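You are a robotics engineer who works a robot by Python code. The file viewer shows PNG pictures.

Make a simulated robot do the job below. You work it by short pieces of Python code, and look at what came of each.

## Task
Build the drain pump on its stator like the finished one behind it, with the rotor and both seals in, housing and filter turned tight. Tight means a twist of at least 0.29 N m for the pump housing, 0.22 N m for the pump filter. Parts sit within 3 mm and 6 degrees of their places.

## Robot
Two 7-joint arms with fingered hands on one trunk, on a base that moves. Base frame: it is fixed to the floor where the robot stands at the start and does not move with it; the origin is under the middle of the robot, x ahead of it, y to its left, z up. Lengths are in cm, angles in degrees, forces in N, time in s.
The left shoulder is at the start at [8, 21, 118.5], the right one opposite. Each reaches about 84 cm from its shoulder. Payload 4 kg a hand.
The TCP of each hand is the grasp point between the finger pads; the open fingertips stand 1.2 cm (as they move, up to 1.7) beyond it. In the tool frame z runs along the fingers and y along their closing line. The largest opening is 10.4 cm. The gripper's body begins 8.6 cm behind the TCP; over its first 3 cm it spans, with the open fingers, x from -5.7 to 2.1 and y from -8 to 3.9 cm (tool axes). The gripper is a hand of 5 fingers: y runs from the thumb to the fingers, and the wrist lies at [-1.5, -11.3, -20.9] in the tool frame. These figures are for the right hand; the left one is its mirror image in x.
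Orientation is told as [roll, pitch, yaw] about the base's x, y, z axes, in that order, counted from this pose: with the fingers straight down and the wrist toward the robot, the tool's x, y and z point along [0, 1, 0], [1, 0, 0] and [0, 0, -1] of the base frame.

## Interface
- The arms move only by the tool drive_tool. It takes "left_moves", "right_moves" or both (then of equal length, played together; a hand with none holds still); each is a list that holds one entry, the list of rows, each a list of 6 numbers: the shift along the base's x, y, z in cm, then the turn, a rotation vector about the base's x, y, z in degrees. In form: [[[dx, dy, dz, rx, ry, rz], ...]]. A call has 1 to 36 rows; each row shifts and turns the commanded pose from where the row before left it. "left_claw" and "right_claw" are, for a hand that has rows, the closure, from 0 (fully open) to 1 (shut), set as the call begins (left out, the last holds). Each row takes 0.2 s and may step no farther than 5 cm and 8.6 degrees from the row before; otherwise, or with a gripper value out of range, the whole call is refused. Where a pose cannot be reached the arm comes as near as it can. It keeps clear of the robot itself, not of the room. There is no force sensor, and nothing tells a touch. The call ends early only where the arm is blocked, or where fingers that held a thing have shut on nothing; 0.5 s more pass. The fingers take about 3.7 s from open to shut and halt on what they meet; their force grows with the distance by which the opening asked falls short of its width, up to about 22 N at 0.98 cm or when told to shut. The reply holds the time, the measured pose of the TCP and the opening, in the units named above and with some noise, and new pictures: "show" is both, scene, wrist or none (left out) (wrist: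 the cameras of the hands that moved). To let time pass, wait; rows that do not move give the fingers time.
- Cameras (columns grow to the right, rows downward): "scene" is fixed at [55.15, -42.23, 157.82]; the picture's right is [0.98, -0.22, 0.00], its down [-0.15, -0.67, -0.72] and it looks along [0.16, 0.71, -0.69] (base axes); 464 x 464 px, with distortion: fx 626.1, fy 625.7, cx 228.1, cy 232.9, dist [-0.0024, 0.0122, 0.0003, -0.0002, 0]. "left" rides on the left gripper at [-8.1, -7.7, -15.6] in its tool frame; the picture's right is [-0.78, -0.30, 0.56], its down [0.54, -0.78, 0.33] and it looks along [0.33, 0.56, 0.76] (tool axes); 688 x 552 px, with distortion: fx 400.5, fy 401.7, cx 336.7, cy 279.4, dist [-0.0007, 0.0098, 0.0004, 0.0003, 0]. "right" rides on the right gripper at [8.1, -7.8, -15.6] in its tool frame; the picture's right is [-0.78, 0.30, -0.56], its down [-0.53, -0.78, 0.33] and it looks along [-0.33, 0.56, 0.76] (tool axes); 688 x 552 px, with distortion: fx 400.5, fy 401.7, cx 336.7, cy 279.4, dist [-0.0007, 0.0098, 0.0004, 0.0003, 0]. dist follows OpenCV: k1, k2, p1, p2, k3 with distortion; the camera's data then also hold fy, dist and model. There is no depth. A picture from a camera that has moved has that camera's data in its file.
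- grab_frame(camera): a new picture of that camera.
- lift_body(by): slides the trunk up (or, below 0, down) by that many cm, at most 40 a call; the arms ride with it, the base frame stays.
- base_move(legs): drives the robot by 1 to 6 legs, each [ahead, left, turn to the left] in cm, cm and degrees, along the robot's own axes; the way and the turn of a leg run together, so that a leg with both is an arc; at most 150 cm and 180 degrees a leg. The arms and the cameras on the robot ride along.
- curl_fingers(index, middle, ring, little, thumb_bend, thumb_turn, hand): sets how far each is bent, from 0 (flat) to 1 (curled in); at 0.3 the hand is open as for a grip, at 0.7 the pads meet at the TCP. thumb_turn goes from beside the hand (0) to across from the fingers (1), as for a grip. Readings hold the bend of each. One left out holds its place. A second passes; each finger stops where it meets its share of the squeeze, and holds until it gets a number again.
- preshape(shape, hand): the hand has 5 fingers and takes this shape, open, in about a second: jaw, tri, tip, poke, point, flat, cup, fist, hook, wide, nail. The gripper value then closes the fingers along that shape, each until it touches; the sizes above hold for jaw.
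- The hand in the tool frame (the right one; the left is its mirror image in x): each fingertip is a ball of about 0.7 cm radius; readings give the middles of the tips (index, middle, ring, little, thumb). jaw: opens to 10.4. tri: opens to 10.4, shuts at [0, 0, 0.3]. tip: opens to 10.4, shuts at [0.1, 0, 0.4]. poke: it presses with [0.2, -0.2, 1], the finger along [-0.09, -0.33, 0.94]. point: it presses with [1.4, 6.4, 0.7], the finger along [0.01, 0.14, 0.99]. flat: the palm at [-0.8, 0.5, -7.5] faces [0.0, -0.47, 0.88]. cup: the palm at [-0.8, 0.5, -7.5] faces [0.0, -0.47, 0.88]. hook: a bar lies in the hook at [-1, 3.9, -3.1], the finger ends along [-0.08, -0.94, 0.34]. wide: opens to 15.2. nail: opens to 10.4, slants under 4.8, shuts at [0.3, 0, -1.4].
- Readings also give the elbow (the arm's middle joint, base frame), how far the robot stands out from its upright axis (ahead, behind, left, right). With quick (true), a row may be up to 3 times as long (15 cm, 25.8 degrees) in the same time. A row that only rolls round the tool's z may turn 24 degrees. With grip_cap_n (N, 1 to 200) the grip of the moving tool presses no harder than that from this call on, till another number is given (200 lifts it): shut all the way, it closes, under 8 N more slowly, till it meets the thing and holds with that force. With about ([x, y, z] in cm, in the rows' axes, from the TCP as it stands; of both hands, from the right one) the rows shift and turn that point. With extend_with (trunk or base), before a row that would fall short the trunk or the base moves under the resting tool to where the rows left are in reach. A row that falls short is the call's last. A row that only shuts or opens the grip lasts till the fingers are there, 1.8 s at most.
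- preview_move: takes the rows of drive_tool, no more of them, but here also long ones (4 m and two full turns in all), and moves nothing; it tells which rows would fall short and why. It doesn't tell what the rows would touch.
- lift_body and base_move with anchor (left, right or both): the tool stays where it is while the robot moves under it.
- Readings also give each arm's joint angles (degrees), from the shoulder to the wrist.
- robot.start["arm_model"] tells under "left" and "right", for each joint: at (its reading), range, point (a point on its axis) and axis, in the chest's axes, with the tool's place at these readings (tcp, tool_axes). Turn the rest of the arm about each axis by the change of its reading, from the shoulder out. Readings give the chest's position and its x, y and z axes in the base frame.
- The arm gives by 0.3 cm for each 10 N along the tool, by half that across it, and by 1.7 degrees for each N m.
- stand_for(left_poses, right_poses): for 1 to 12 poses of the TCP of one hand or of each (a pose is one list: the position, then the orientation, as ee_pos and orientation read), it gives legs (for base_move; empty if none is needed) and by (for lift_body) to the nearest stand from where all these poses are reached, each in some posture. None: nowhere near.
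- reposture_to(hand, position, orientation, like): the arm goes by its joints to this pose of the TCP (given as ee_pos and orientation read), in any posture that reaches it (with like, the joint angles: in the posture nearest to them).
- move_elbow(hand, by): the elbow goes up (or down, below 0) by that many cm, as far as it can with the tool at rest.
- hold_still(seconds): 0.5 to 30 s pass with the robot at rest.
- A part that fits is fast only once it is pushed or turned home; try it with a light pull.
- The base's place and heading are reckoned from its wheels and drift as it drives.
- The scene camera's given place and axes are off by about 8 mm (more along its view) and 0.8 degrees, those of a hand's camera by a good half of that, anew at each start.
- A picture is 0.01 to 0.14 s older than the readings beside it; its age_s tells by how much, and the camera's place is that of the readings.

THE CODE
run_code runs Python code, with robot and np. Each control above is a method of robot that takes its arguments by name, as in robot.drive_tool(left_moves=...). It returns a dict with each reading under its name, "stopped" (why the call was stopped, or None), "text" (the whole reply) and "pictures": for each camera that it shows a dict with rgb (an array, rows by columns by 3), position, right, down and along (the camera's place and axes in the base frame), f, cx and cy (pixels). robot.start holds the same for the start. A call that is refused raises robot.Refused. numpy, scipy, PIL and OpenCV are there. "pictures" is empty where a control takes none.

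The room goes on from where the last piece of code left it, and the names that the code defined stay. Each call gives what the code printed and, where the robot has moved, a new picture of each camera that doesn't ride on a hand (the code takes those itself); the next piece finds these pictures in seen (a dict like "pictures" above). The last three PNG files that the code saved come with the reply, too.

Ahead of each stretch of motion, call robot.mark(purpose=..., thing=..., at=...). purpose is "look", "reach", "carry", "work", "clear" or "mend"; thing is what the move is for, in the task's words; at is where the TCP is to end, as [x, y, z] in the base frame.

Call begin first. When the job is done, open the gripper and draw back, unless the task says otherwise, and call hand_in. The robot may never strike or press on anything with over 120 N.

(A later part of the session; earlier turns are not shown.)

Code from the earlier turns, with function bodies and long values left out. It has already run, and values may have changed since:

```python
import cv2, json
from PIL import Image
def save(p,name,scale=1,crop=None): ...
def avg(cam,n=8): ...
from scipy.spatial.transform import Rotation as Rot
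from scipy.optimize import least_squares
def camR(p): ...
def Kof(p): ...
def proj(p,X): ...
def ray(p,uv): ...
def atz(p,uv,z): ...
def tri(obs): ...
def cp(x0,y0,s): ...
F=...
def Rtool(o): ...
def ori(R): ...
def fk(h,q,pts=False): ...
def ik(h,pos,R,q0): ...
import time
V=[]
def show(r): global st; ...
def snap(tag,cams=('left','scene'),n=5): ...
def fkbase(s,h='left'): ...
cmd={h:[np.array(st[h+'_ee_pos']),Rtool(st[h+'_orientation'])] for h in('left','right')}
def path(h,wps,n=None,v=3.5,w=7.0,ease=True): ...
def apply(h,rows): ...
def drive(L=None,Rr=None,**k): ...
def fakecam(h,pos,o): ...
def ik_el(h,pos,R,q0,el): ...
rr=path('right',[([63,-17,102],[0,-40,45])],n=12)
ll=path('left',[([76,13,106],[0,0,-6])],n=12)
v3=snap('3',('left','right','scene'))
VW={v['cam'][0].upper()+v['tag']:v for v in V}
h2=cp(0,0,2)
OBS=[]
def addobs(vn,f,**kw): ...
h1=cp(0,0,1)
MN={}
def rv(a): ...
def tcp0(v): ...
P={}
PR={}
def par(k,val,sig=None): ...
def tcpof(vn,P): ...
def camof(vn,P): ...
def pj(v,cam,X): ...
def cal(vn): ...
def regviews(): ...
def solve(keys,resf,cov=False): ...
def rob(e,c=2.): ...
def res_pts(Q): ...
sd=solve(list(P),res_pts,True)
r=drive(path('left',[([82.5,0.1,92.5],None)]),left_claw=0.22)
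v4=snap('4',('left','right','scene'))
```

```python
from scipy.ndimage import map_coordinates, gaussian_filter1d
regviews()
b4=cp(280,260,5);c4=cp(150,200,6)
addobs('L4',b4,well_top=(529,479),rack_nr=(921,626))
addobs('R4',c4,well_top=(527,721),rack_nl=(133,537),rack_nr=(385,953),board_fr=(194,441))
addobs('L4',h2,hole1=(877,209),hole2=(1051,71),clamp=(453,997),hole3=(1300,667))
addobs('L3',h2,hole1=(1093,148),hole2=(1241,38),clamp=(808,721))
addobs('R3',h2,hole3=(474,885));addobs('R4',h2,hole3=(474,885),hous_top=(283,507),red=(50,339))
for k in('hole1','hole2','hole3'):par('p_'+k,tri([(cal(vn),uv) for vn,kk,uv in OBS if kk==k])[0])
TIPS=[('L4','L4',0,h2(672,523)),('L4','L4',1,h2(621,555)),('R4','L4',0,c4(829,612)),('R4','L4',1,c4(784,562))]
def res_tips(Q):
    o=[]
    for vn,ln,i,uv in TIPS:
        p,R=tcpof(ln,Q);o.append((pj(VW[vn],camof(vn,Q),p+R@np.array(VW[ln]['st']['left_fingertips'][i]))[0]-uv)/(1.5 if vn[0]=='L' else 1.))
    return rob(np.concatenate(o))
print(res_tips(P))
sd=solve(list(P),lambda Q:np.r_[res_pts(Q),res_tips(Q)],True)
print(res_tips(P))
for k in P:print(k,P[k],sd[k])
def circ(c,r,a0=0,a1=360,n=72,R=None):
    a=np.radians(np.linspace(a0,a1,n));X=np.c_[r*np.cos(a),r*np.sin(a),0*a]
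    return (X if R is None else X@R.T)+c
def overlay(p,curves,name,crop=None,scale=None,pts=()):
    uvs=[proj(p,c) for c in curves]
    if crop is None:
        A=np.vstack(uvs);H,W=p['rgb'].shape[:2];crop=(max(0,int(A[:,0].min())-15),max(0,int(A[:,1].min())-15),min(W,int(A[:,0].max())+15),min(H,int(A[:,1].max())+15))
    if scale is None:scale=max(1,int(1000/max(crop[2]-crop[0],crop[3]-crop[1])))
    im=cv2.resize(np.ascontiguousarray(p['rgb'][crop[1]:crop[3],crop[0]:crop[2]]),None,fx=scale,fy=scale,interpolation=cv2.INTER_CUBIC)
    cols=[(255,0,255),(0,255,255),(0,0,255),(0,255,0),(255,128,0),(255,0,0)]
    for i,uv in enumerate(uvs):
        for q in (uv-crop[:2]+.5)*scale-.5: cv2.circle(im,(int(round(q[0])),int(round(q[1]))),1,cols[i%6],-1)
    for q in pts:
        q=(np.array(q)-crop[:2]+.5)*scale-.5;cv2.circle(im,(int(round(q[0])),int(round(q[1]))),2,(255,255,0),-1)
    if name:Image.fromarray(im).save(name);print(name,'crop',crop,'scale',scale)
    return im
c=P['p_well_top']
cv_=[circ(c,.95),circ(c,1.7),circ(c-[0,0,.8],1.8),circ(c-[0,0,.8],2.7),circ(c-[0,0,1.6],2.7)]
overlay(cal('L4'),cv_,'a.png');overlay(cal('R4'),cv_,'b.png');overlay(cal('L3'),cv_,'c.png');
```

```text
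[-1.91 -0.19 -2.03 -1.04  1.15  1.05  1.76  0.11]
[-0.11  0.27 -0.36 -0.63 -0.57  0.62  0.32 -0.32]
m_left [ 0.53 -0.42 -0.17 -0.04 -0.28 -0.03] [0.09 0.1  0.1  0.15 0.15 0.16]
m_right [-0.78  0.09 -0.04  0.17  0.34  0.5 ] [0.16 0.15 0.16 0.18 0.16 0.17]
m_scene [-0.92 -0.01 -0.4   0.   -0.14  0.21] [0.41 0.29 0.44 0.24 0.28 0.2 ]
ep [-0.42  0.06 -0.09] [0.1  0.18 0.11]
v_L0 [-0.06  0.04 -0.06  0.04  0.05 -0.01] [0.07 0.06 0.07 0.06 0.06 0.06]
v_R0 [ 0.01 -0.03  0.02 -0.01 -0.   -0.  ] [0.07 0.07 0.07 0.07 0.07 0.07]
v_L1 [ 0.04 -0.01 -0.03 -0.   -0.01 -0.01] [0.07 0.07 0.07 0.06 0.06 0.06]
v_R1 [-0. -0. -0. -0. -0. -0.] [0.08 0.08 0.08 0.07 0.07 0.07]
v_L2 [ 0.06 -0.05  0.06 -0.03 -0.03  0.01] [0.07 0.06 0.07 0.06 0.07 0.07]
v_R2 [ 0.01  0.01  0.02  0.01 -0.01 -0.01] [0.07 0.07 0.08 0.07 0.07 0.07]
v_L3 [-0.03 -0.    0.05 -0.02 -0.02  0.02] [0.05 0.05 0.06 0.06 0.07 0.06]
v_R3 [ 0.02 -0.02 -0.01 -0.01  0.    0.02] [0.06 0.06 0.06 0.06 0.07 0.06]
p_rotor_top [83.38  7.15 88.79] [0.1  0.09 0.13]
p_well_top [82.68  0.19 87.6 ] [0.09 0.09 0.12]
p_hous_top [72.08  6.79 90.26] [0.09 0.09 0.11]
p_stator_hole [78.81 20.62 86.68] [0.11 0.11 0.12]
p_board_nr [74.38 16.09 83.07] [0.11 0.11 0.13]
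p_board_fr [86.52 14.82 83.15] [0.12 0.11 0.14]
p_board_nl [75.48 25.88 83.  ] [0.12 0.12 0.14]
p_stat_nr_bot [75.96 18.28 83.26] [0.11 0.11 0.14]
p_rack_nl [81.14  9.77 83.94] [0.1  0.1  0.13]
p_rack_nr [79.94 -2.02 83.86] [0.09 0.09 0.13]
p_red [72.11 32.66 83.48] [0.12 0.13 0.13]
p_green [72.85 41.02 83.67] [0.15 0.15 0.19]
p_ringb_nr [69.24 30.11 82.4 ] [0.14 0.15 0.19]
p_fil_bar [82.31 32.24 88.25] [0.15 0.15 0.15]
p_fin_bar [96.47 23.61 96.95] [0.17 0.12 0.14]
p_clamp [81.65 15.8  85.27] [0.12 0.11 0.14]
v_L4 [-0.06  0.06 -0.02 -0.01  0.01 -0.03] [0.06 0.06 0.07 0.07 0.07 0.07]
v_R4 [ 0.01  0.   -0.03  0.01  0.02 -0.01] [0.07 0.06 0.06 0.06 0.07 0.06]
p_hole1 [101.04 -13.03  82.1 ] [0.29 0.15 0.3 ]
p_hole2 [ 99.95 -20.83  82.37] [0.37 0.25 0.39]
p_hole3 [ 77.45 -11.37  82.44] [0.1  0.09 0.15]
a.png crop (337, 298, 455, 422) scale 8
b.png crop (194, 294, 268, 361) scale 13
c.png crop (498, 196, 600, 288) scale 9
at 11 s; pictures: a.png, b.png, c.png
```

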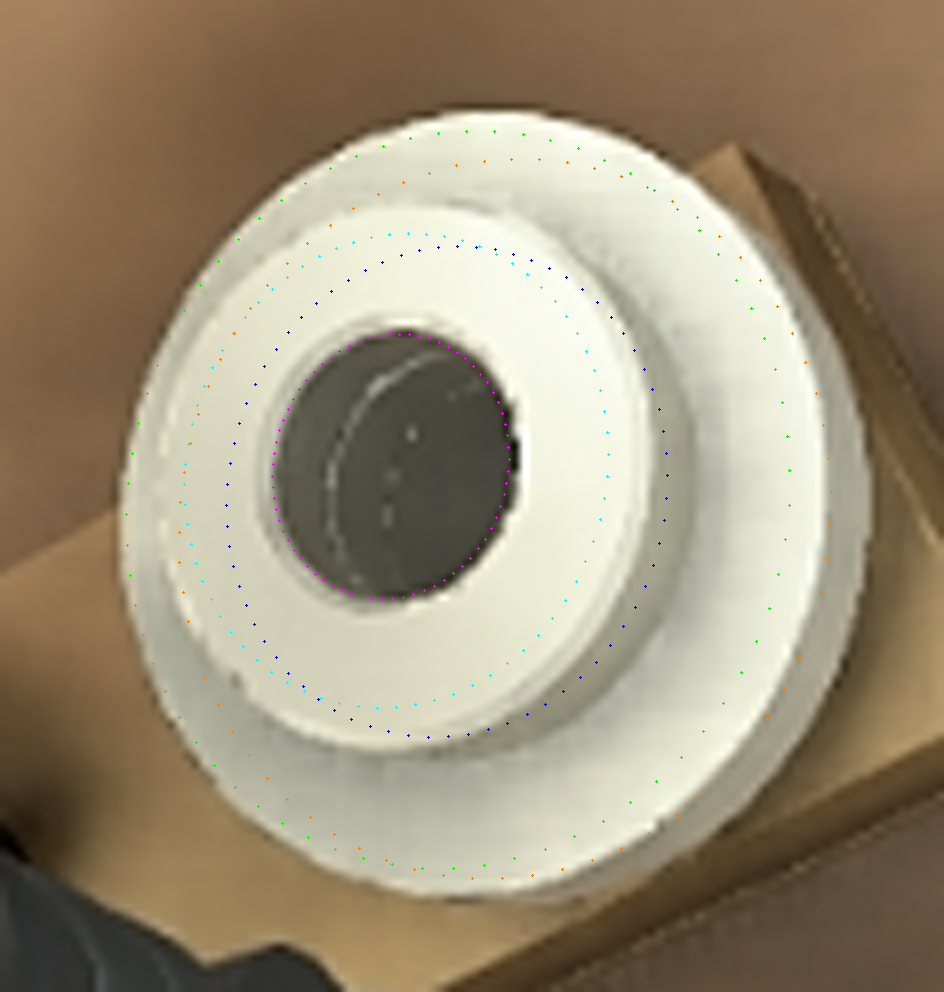

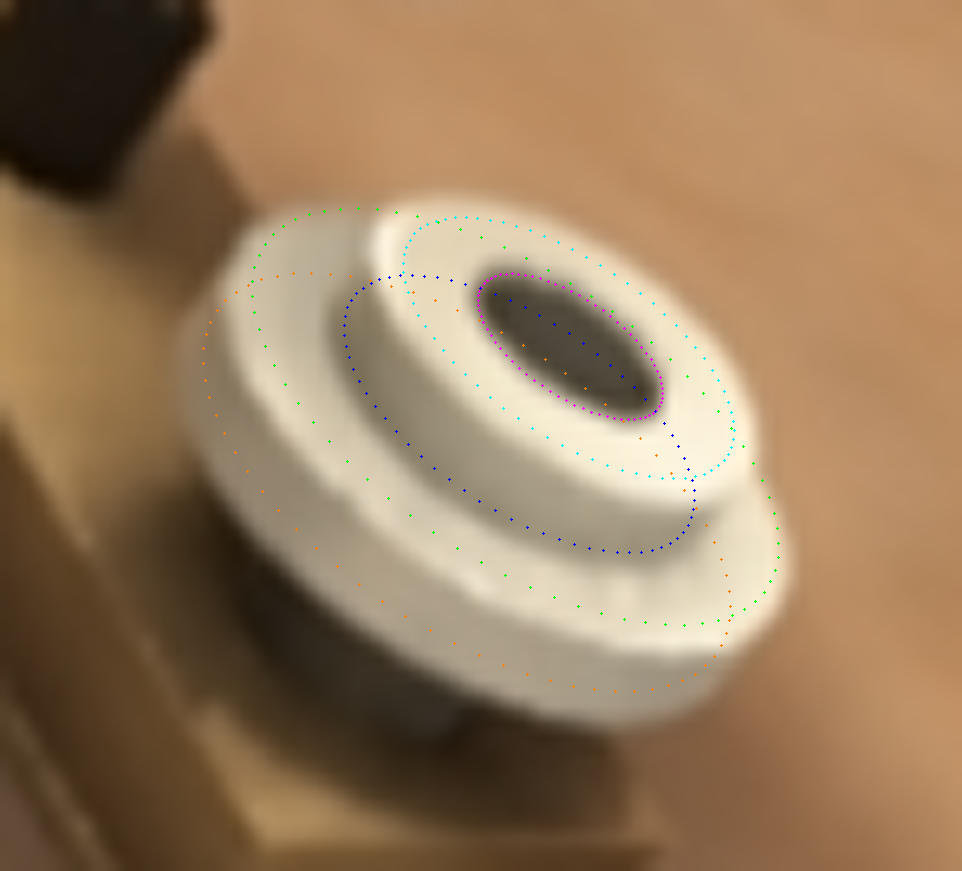

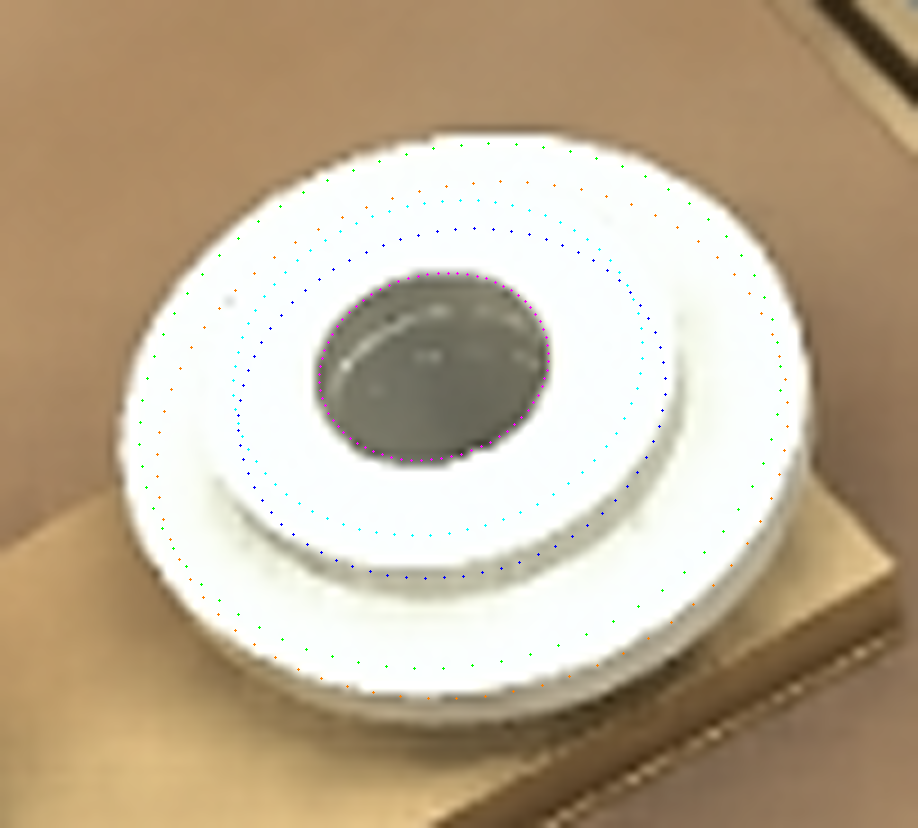

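```python
def find_edges(v,uv,nr,w=2.,thr=6.,pol=None):
    im=v['rgb'].astype(np.float32);H,W=im.shape[:2]
    s=np.arange(-w-1.5,w+1.51,.25);tg=np.c_[-nr[:,1],nr[:,0]];pr=0
    for o in(-.7,0,.7):
        xy=uv[:,None,:]+nr[:,None,:]*s[None,:,None]+tg[:,None,:]*o
        pr=pr+np.stack([map_coordinates(im[...,c],[xy[...,1],xy[...,0]],order=1,mode='nearest') for c in range(3)],-1)/3
    G=gaussian_filter1d(pr,2,axis=1,order=1)*4
    g=np.sqrt((G**2).mean(-1)) if pol is None else G@np.array(pol,float)
    out=np.full(len(uv),np.nan)
    for i in range(len(uv)):
        if not(3<uv[i,0]<W-4 and 3<uv[i,1]<H-4):continue
        gi=g[i];pk=[j for j in range(1,len(s)-1) if gi[j]>=gi[j-1] and gi[j]>gi[j+1] and abs(s[j])<=w and gi[j]>thr]
        if not pk:continue
        j=max(pk,key=lambda j:gi[j]*np.exp(-.5*(s[j]/w)**2))
        out[i]=s[j]+.25*.5*(gi[j-1]-gi[j+1])/(gi[j-1]-2*gi[j]+gi[j+1])
    return out
# hand mask of the left camera (palm and thumb root)
HM=np.zeros((552,688),np.uint8);cv2.fillPoly(HM,[np.array([(0,290),(195,182),(250,186),(305,205),(305,250),(250,288),(305,335),(335,395),(390,415),(405,440),(400,470),(340,478),(280,455),(205,402),(180,470),(108,551),(0,551)])],1)
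def objpose(Q,o):
    x=Q[o];return x[:3],(rv([x[3],x[4],0]) if len(x)>3 else np.eye(3))
def Cc(o,d,side='all',pol=None):
    def fn(Q,t):
        c,R=objpose(Q,o);r,z=d(Q);return c+np.c_[r*np.cos(t),r*np.sin(t),z+0*t]@R.T
    def ts(vn):
        c,_=objpose(P,o);cp_=camof(vn,P)[0];a=np.arctan2(*(cp_-c)[1::-1]);n=int(np.clip(d(P)[0]*6.28*VW[vn]['f']/np.linalg.norm(cp_-c)/3,12,80))
        if isinstance(side,tuple):return a+np.radians(np.linspace(side[0],side[1],max(4,int(n*(side[1]-side[0])/360))))
        return a+np.radians({'all':np.arange(n)*360/n,'near':np.linspace(-72,72,n*2//5),'far':np.linspace(100,260,n*2//5)}[side])
    return dict(fn=fn,ts=ts,pol=pol,name=o)
def Ln(o,a,b,n=12):  # edge of a rectangle o=(cx,cy,z,hx,hy,yaw)
    def fn(Q,t):
        x=Q[o];u=np.array(a)[None]*(1-t[:,None])+np.array(b)[None]*t[:,None];return x[:3]+np.c_[u*x[3:5],0*t]@rv([0,0,x[5]]).T
    return dict(fn=fn,ts=lambda vn:np.linspace(.05,.95,n),pol=None,name=o)
def measure(vn,curves,w=2.,thr=6.,mask=None):
    v=VW[vn];cam=camof(vn,P);E=[]
    for c in curves:
        t=c['ts'](vn);uv=pj(v,cam,c['fn'](P,t));tg=pj(v,cam,c['fn'](P,t+1e-3))-uv;tg/=np.linalg.norm(tg,axis=1)[:,None];nr=np.c_[-tg[:,1],tg[:,0]]
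        d=find_edges(v,uv,nr,w,thr,c['pol']);ok=~np.isnan(d)
        m=v.get('mask',HM if v['cam']=='left' else None)
        if m is not None: ok&=m[np.clip(uv[:,1].astype(int),0,m.shape[0]-1),np.clip(uv[:,0].astype(int),0,m.shape[1]-1)]==0
        if ok.sum()>=2:E.append((c,t[ok],(uv+nr*d[:,None])[ok],nr[ok]))
    return E
ED={}
def res_ed(Q,vns=None):
    o=[]
    for vn in(vns or ED):
        cam=camof(vn,Q)
        if not ED[vn]:continue
        X=np.vstack([c['fn'](Q,t) for c,t,uv,nr in ED[vn]]);uv=np.vstack([e[2] for e in ED[vn]]);nr=np.vstack([e[3] for e in ED[vn]])
        o.append(((pj(VW[vn],cam,X)-uv)*nr).sum(1))
    return rob(np.concatenate(o)/.3,1.5)*.5
def viz(vn,curves,name,**k):
    return overlay(cal(vn),[c['fn'](P,c['ts'](vn)) for c in curves],name,**k)
par('well',P['p_well_top']);par('wd',[.97,1.95,.9,2.9,1.7])
def wellc(o): return [Cc(o,lambda Q:(Q['wd'][0],0)),Cc(o,lambda Q:(Q['wd'][1],-Q['wd'][2]),'near'),Cc(o,lambda Q:(Q['wd'][3],-Q['wd'][2])),Cc(o,lambda Q:(Q['wd'][3],-Q['wd'][4]),'near')]
par('hous',P['p_hous_top']);par('hd',[2.05,2.35,2.9,.4,8.2])
def housc(o): return [Cc(o,lambda Q:(Q['hd'][0],0)),Cc(o,lambda Q:(Q['hd'][1],0),'near'),Cc(o,lambda Q:(Q['hd'][2],-Q['hd'][3])),Cc(o,lambda Q:(Q['hd'][2],-Q['hd'][4]),'near')]
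par('stat',P['p_stator_hole']);par('sd',[1.2]);statc=[Cc('stat',lambda Q:(Q['sd'][0],0))]
par('board',[81,20.35,83.07,6.1,4.93,-6.2]);par('rack',[83.05,3.6,83.9,2.2,5.92,-6])
boardc=[Ln('board',(-1,-1),(-1,1)),Ln('board',(-1,-1),(1,-1))];boardl=[Ln('board',(-1,1),(-.7,1),4)]
rackc=[Ln('rack',(-1,-1),(-1,1)),Ln('rack',(-1,1),(0,1),4),Ln('rack',(-1,-1),(0,-1),4)]
for vn,nm in(('L3','a.png'),('R3','b.png'),('L2','c.png')):
    viz(vn,wellc('well')+housc('hous')+statc+boardc+boardl+rackc if vn!='L2' else statc+boardc+boardl,nm)
```

```text
a.png crop (352, 194, 630, 483) scale 3
b.png crop (56, 194, 269, 373) scale 4
c.png crop (538, 258, 663, 403) scale 6
at 11 s; pictures: a.png, b.png, c.png
```

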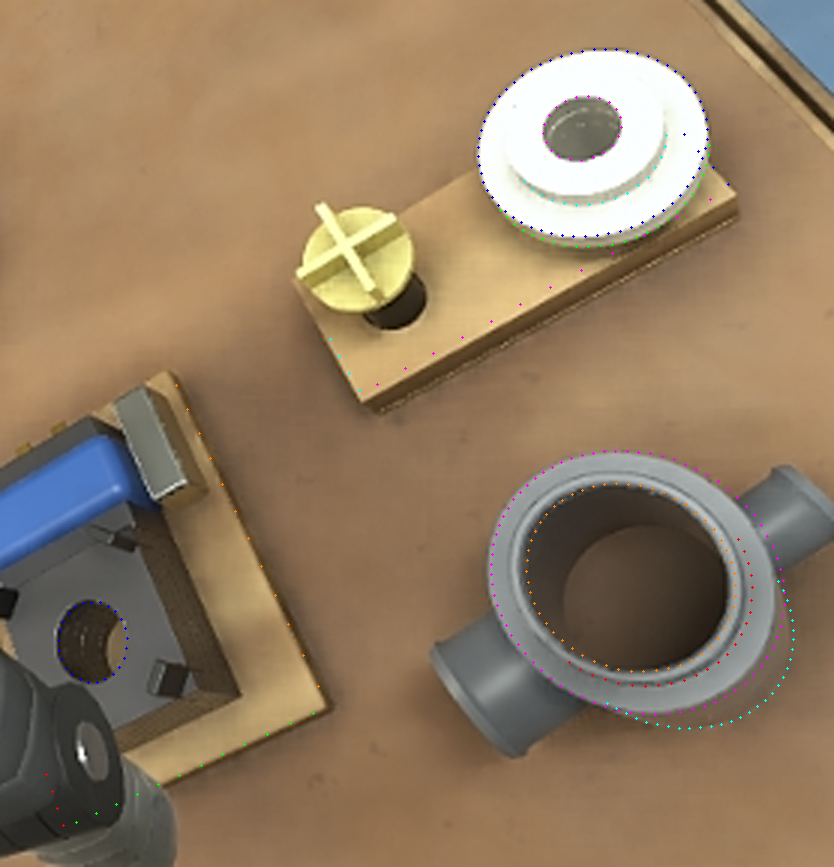

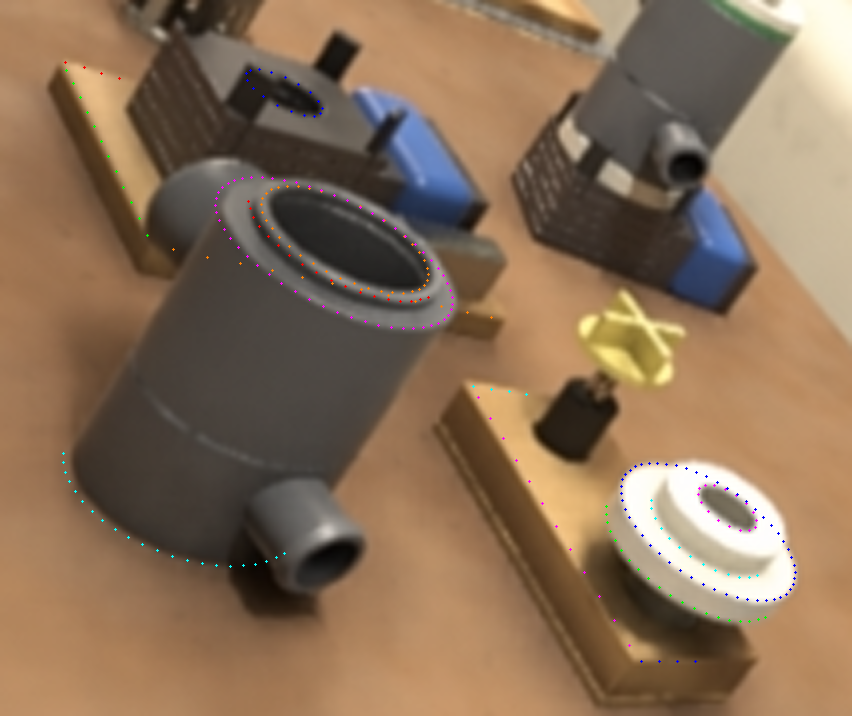

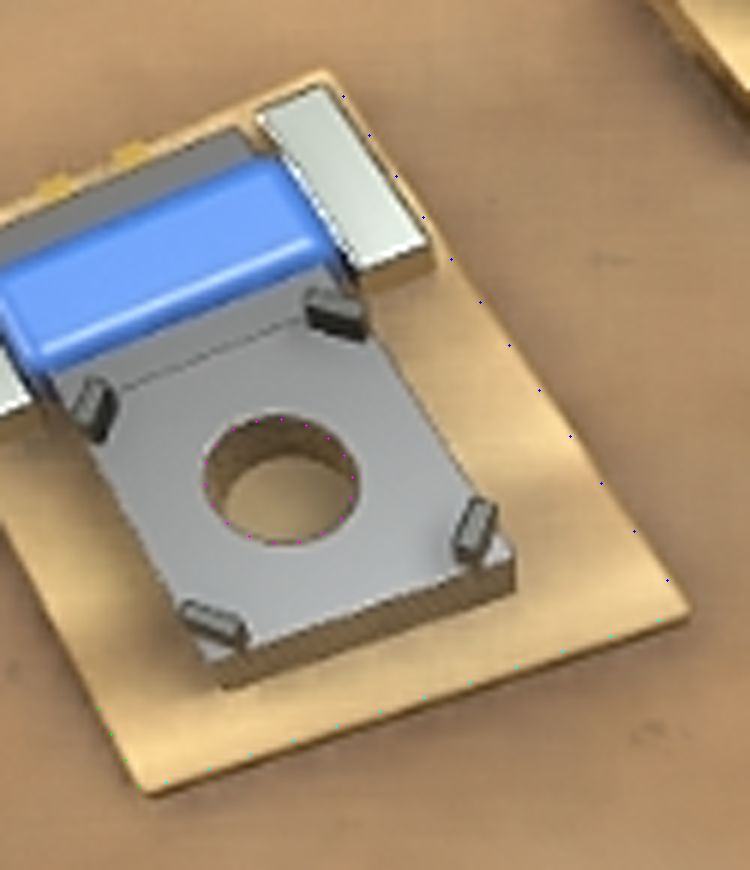

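```python
par('rack',[82.93,3.63,83.9,2.4,5.92,-5.8]);PR['rack']=(P['rack'].copy(),np.array([5,5,5,.01,5,5]));PR['board']=(P['board'].copy(),np.array([5,5,5,.01,5,5]))
P['hd'][:]=[2.07,2.35,2.85,.4,8.1];P['sd'][0]=1.27
W_=wellc('well');H_=housc('hous');H2=[H_[0],H_[2]];H3=[H_[0],H_[2],H_[3]]
CV={'S0':W_+H3+statc+boardc+boardl+rackc,'L0':W_+H3+statc+boardc+boardl+rackc[1:],'R0':W_+H3+boardc+rackc,'L1':W_+H3+statc+boardc+boardl,'L2':statc+boardc+boardl,'R2':W_+rackc,
'L3':W_+H2+statc+boardc+rackc,'R3':W_+H3+boardc[:1]+boardl+rackc,'R4':W_+H3+boardc[:1]+boardl+rackc,'L4':W_+rackc[:1]+rackc[2:]+boardc[1:]}
def res_all(Q): return np.r_[res_pts(Q),res_tips(Q),res_ed(Q)]
t0=time.time()
for w in(2,1.2):
    for vn in CV:ED[vn]=measure(vn,CV[vn],w)
    sd=solve(list(P),res_all,True)
print(time.time()-t0)
for k in P:
    if not k.startswith('p_'):print(k,P[k],sd[k])
print({vn:round(float(np.std(res_ed(P,[vn]))*.6),2) for vn in ED})
def rect(c,hx,hy,yaw,n=15):
    t=np.linspace(-1,1,n);u=np.vstack([np.c_[t,t*0+1],np.c_[t,t*0-1],np.c_[t*0+1,t],np.c_[t*0-1,t]]);return c+np.c_[u*[hx,hy],np.zeros(len(u))]@rv([0,0,yaw]).T
yw=P['board'][5];Z=rv([0,0,yw]);s_=P['stat']
cv_=[rect(s_,2.6,2.6,yw),rect(s_+Z@[5,0,-.6],1,2.7,yw),circ(s_+[0,0,1.4],3.0)]
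overlay(cal('R4'),cv_,'a.png');overlay(cal('L3'),cv_,'b.png');overlay(cal('S0'),cv_,'c.png');
```

```text
code11:65: RuntimeWarning: invalid value encountered in sqrt
  sd=np.sqrt(np.diag(np.linalg.pinv(r.jac.T@r.jac)));return {k:sd[idx[i]:idx[i+1]] for i,k in enumerate(keys)}
20.170464277267456
m_left [ 0.43 -0.45 -0.2  -0.08 -0.1  -0.16] [0.08 0.08 0.08 0.08 0.08 0.11]
m_right [-0.39  0.12 -0.33  0.34  0.05  0.73] [0.11 0.09 0.12 0.09 0.09 0.11]
m_scene [-1.18 -0.05  0.05 -0.1  -0.15  0.07] [0.21 0.17 0.21 0.11 0.13 0.13]
ep [-0.53  0.05 -0.12] [0.08 0.12 0.07]
v_L0 [-0.06  0.05 -0.05  0.03  0.02 -0.01] [0.06 0.06 0.06 0.05 0.06 0.05]
v_R0 [ 0.02  0.    0.04  0.   -0.01  0.02] [0.07 0.07 0.06 0.06 0.06 0.06]
v_L1 [ 0.02 -0.05 -0.03 -0.03 -0.02 -0.03] [0.06 0.06 0.06 0.06 0.06 0.05]
v_R1 [-0.  0.  0.  0.  0. -0.] [0.08 0.08 0.08 0.07 0.07 0.07]
v_L2 [ 0.06 -0.02  0.02 -0.01 -0.03  0.02] [0.06 0.06 0.07 0.06 0.06 0.06]
v_R2 [ 0.03  0.01 -0.01  0.01 -0.   -0.01] [0.07 0.06 0.07 0.06 0.07 0.07]
v_L3 [-0.04 -0.02  0.05 -0.02 -0.01  0.05] [0.05 0.05 0.05 0.06 0.06 0.06]
v_R3 [-0.   -0.03 -0.01 -0.02  0.01  0.  ] [0.06 0.06 0.06 0.06 0.06 0.06]
v_L4 [-0.03  0.08 -0.    0.02  0.03 -0.03] [0.06 0.06 0.06 0.06 0.07 0.07]
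v_R4 [ 0.01 -0.01 -0.02  0.01  0.03 -0.02] [0.06 0.06 0.05 0.06 0.06 0.06]
well [82.72  0.23 87.5 ] [0.08 0.08 0.1 ]
wd [0.98 1.95 0.93 2.9  1.79] [0.01 0.01 0.01 0.01 0.02]
hous [72.13  6.89 90.29] [0.07 0.08 0.09]
hd [2.04e+00 2.41e+08 2.88e+00 4.71e-01 8.32e+00] [0.01  nan 0.01 0.01 0.03]
stat [78.8  20.73 86.69] [0.09 0.09 0.1 ]
sd [1.23] [0.01]
board [80.96 20.49 82.99  6.1   4.96 -6.11] [0.09 0.09 0.1  0.01 0.02 0.17]
rack [82.98  3.72 83.85  2.4   5.99 -5.99] [0.08 0.08 0.1  0.01 0.02 0.19]
{'S0': 0.17, 'L0': 0.18, 'R0': 0.23, 'L1': 0.15, 'L2': 0.16, 'R2': 0.26, 'L3': 0.24, 'R3': 0.26, 'R4': 0.27, 'L4': 0.19}
a.png crop (84, 177, 187, 257) scale 9
b.png crop (328, 324, 431, 461) scale 7
c.png crop (260, 232, 351, 296) scale 10
at 11 s; pictures: a.png, b.png, c.png
```

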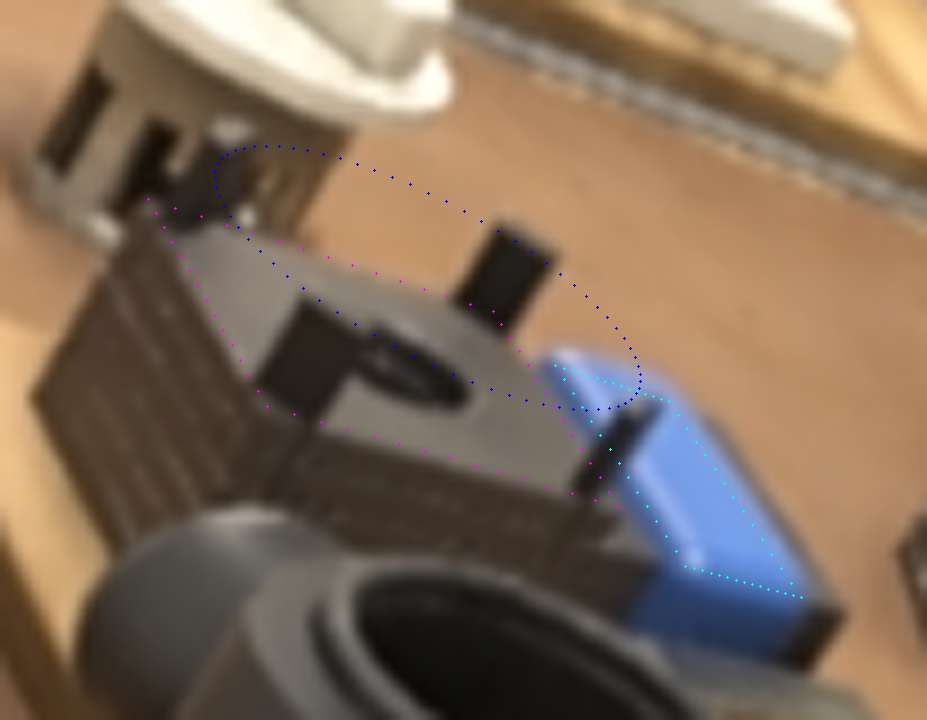

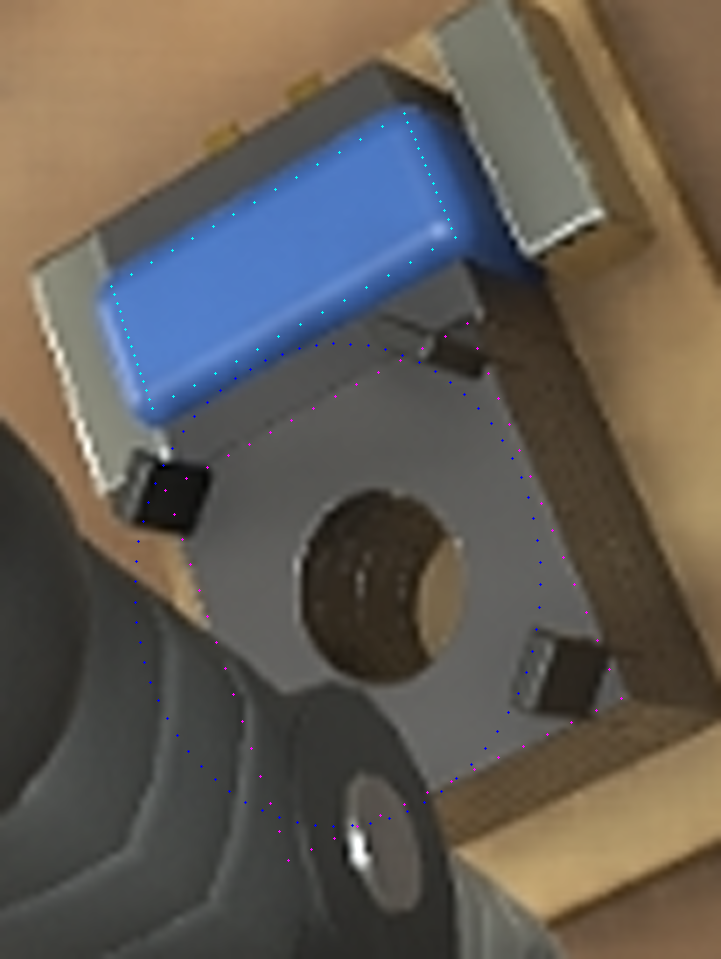

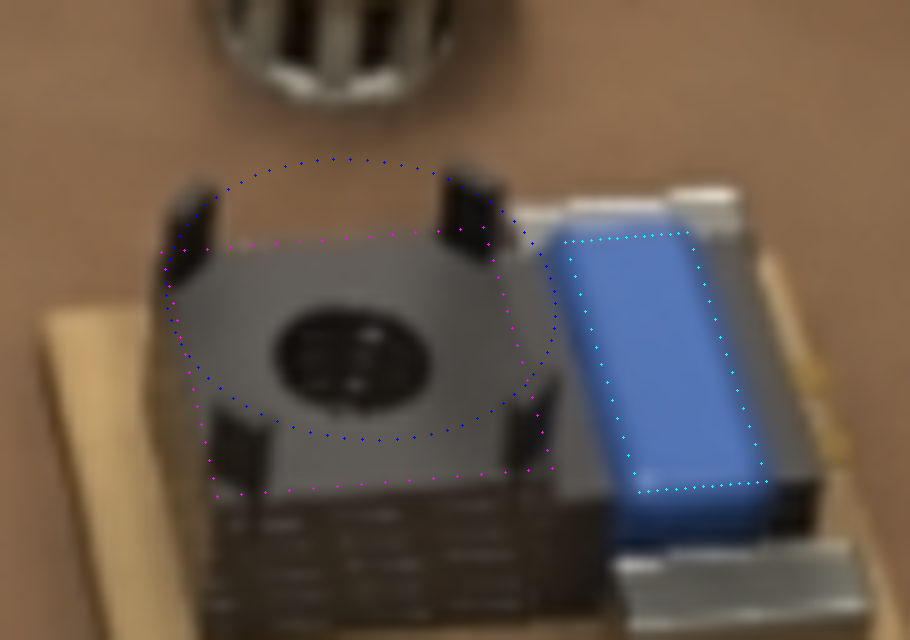

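```python
P['hd'][1]=2.35;PR['hd']=(P['hd'].copy(),np.array([1,.05,1,1,1]))
def off(vn): return tcpof(vn,P)[0]-VW[vn]['st']['cmd'][0]
print(off('L3'),off('L4'))
OFF=off('L4')
r=drive(path('left',[(np.r_[P['well'][:2],86.55]-OFF,None)],v=2))
Z6=[0.]*6
r=drive([Z6],left_claw=1,grip_cap_n=14)
v5=snap('5',('left','right','scene'));print(r['text'])
save(v5['left'],'b.png',5,(240,230,480,470));save(v5['right'],'c.png',6,(150,220,350,400))
```

```text
[-0.17  0.01 -0.09] [-0.26 -0.04 -0.04]
t 12.6 stopped None | L [82.85, 0.1, 86.61] [0.1, 0.2, -6.2] w 8.12 q [15.0, 51.3, -83.3, 72.3, 19.4, -62.7, 60.5]
   cmd [82.98  0.27 86.59] [ 0.  0. -6.] meas-cmd [-0.13 -0.17  0.02] fk-cmd [-0.49 -0.23  0.13] 
   tips [[-0.88, 4.67, 0.43], [0.9, 4.88, 0.43], [2.44, -0.75, -5.53], [3.63, -0.79, -6.19], [0.04, -4.81, 0.26]] [0.39, 0.38, 0.95, 0.96, 0.39, 0.98]
t 14.5 stopped None | L [82.86, 0.11, 86.63] [0.1, 0.1, -6.1] w 5.0 q [15.1, 51.3, -83.3, 72.3, 19.4, -62.7, 60.6]
   cmd [82.98  0.27 86.59] [ 0.  0. -6.] meas-cmd [-0.12 -0.16  0.04] fk-cmd [-0.46 -0.16  0.12] 
   tips [[-0.96, 3.09, 0.43], [0.77, 3.08, 0.37], [2.56, -0.68, -5.96], [3.6, -0.67, -6.56], [0.01, -3.56, 0.35]] [0.51, 0.52, 0.98, 0.99, 0.51, 1.0]
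time_s: 14.5
left_ee_pos: [82.86, 0.11, 86.63]
left_orientation: [0.1, 0.1, -6.1]
left_gripper_width: 5.0
left_shape: tri
left_bend: [0.51, 0.52, 0.98, 0.99, 0.51, 1.0]
left_fingertips: [[-0.96, 3.09, 0.43], [0.77, 3.08, 0.37], [2.56, -0.68, -5.96], [3.6, -0.67, -6.56], [0.01, -3.56, 0.35]]
left_joint angles: [15.1, 51.3, -83.3, 72.3, 19.4, -62.7, 60.6]
left_elbow: [56.66, 28.94, 109.72]
right_ee_pos: [62.75, -17.14, 102.04]
right_orientation: [0.0, -40.1, 44.9]
right_gripper_width: 10.38
right_shape: jaw
right_bend: [0.3, 0.3, 0.3, 0.3, 0.3, 0.97]
right_fingertips: [[0.64, 5.73, 0.24], [-1.11, 5.94, 0.41], [-2.83, 5.95, -0.04], [-4.32, 5.68, -1.89], [-0.01, -5.83, 0.23]]
right_joint angles: [-69.4, 26.7, 130.3, 121.8, 61.2, -115.7, -81.7]
right_elbow: [38.16, -6.73, 102.32]
left joints allow a turn about the tool's z of: [110.0, -90.0]
trunk travel left (down, up): [-65.9, 18.1]
robot x, y, heading: [26.54, -0.17, -0.2]
stands out: [63.1, 27.0, 36.1, 39.6]
chest position: [26.7, -0.06, 128.41]
chest axes: [[1.0, -0.0015, -0.0023], [0.0015, 1.0, 0.0], [0.0023, 0.0, 1.0]]
at 14 s; pictures: scene, b.png, c.png
```

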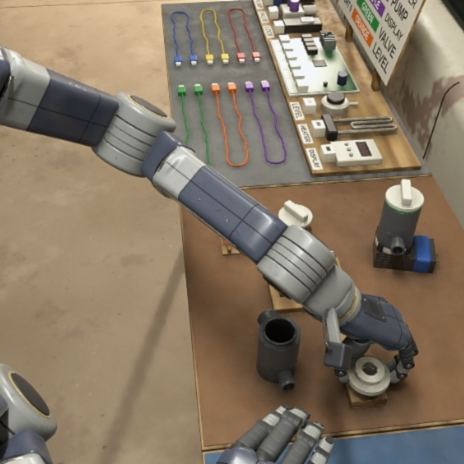

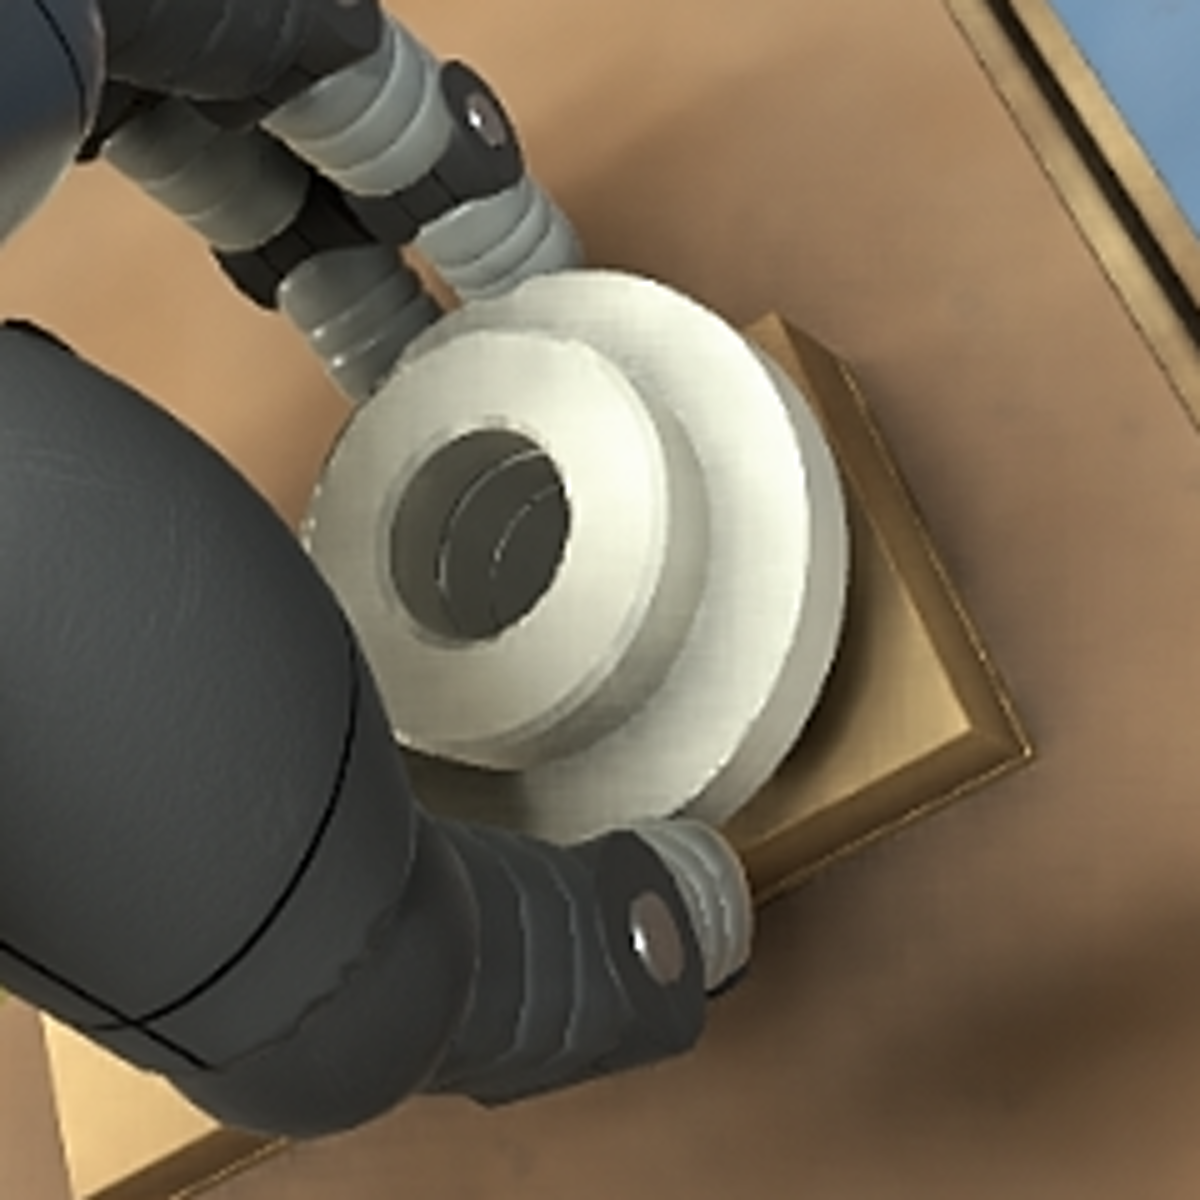

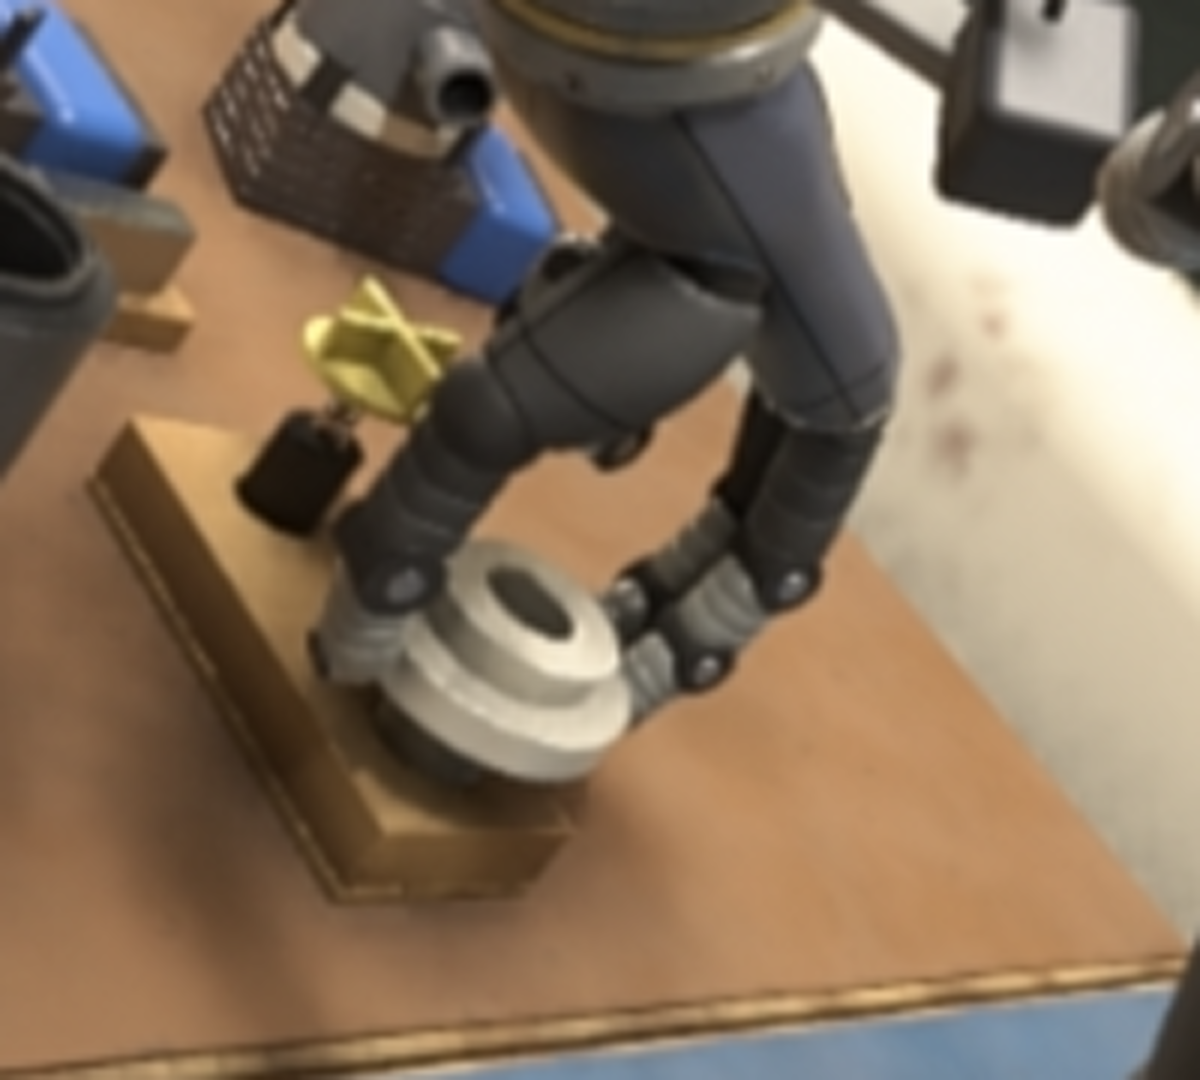

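```python
def fitv(cvs,keys,ws=(3,2,1.2),thr=6.):
    regviews();ks=list(keys)+['v_'+vn for vn in cvs if vn[0]!='S']
    for w in ws:
        for vn in cvs:ED[vn]=measure(vn,cvs[vn],w,thr)
        sd=solve(ks,lambda Q:res_ed(Q,list(cvs)),True)
    for k in ks:print(k,P[k],'+-',sd[k])
    print({vn:round(float(np.std(res_ed(P,[vn]))*.6),2) for vn in cvs})
def intool(vn,o):
    p,R=tcpof(vn,P);c,Ro=objpose(P,o);return R.T@(c-p)
def sameR(vn,ref='R4'):
    regviews();VW[vn]['tcp0']=tcp0(VW[ref]);par('v_'+vn,P['v_'+ref].copy(),[.03]*3+[.05]*3)
sameR('R5')
par('w5',np.r_[P['well'],0,0]);fitv({'L5':wellc('w5')+rackc[:1]+rackc[2:],'R5':wellc('w5')+H3+boardc[:1]+boardl+rackc},['w5'])
print(intool('L5','w5'),off('L5'))
robot.mark(purpose='carry',thing='rotor well (white part) into the stator',at=[78.8,20.7,87.5])
c0=cmd['left'][0].copy();tg=c0+np.r_[P['stat'][:2]-P['w5'][:2],0]
rows=path('left',[(c0+[0,0,3],None)],v=1.2,ease=False)
sv=[cmd['left'][0].copy(),cmd['left'][1].copy()]
def chain(*segs):
    sv=[cmd['left'][0].copy(),cmd['left'][1].copy()];rows=[]
    for wps,k in segs:
        r_=path('left',wps,**k);apply('left',r_);rows+=r_
    cmd['left']=sv;return rows
rows=chain(([(c0+[0,0,2.5],None)],dict(v=.9,ease=False)),([(c0+[0,0,7],None),(c0+[-.5,2,8.7],None),(np.r_[tg[:2]+[.4,-2],95],None),(np.r_[tg[:2],93.8],None)],dict(v=2.8,ease=False)),([(np.r_[tg[:2],91.8],None)],dict(n=2,ease=False)))
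r=drive(rows)
v6=snap('6',('left','right','scene'))
save(v6['left'],'a.png',2);save(v6['right'],'c.png',7,(70,130,230,270))
```

```text
w5 [82.79  0.16 87.54  1.37  0.5 ] +- [0.02 0.02 0.03 0.32 0.27]
v_L5 [-0.06  0.1   0.03  0.   -0.    0.01] +- [0.02 0.02 0.03 0.07 0.07 0.07]
v_R5 [ 0.01 -0.02 -0.02  0.01  0.03 -0.03] +- [0.02 0.02 0.02 0.04 0.04 0.04]
{'L5': 0.21, 'R5': 0.29}
[-0.07  0.05 -0.93] [-0.23 -0.04  0.01]
t 17.9 stopped None | L [78.96, 20.65, 91.86] [0.1, 0.2, -6.1] w 4.88 q [60.4, 52.5, -92.1, 97.5, 31.9, -61.6, 35.7]
   cmd [78.99 20.84 91.8 ] [ 0.  0. -6.] meas-cmd [-0.03 -0.19  0.06] fk-cmd [-0.27 -0.07  0.25] 
   tips [[-0.96, 3.09, 0.43], [0.77, 3.08, 0.37], [2.56, -0.48, -6.5], [3.7, -0.48, -7.09], [0.01, -3.56, 0.35]] [0.51, 0.52, 1.0, 1.0, 0.52, 1.0]
at 18 s; pictures: scene, a.png, c.png
```

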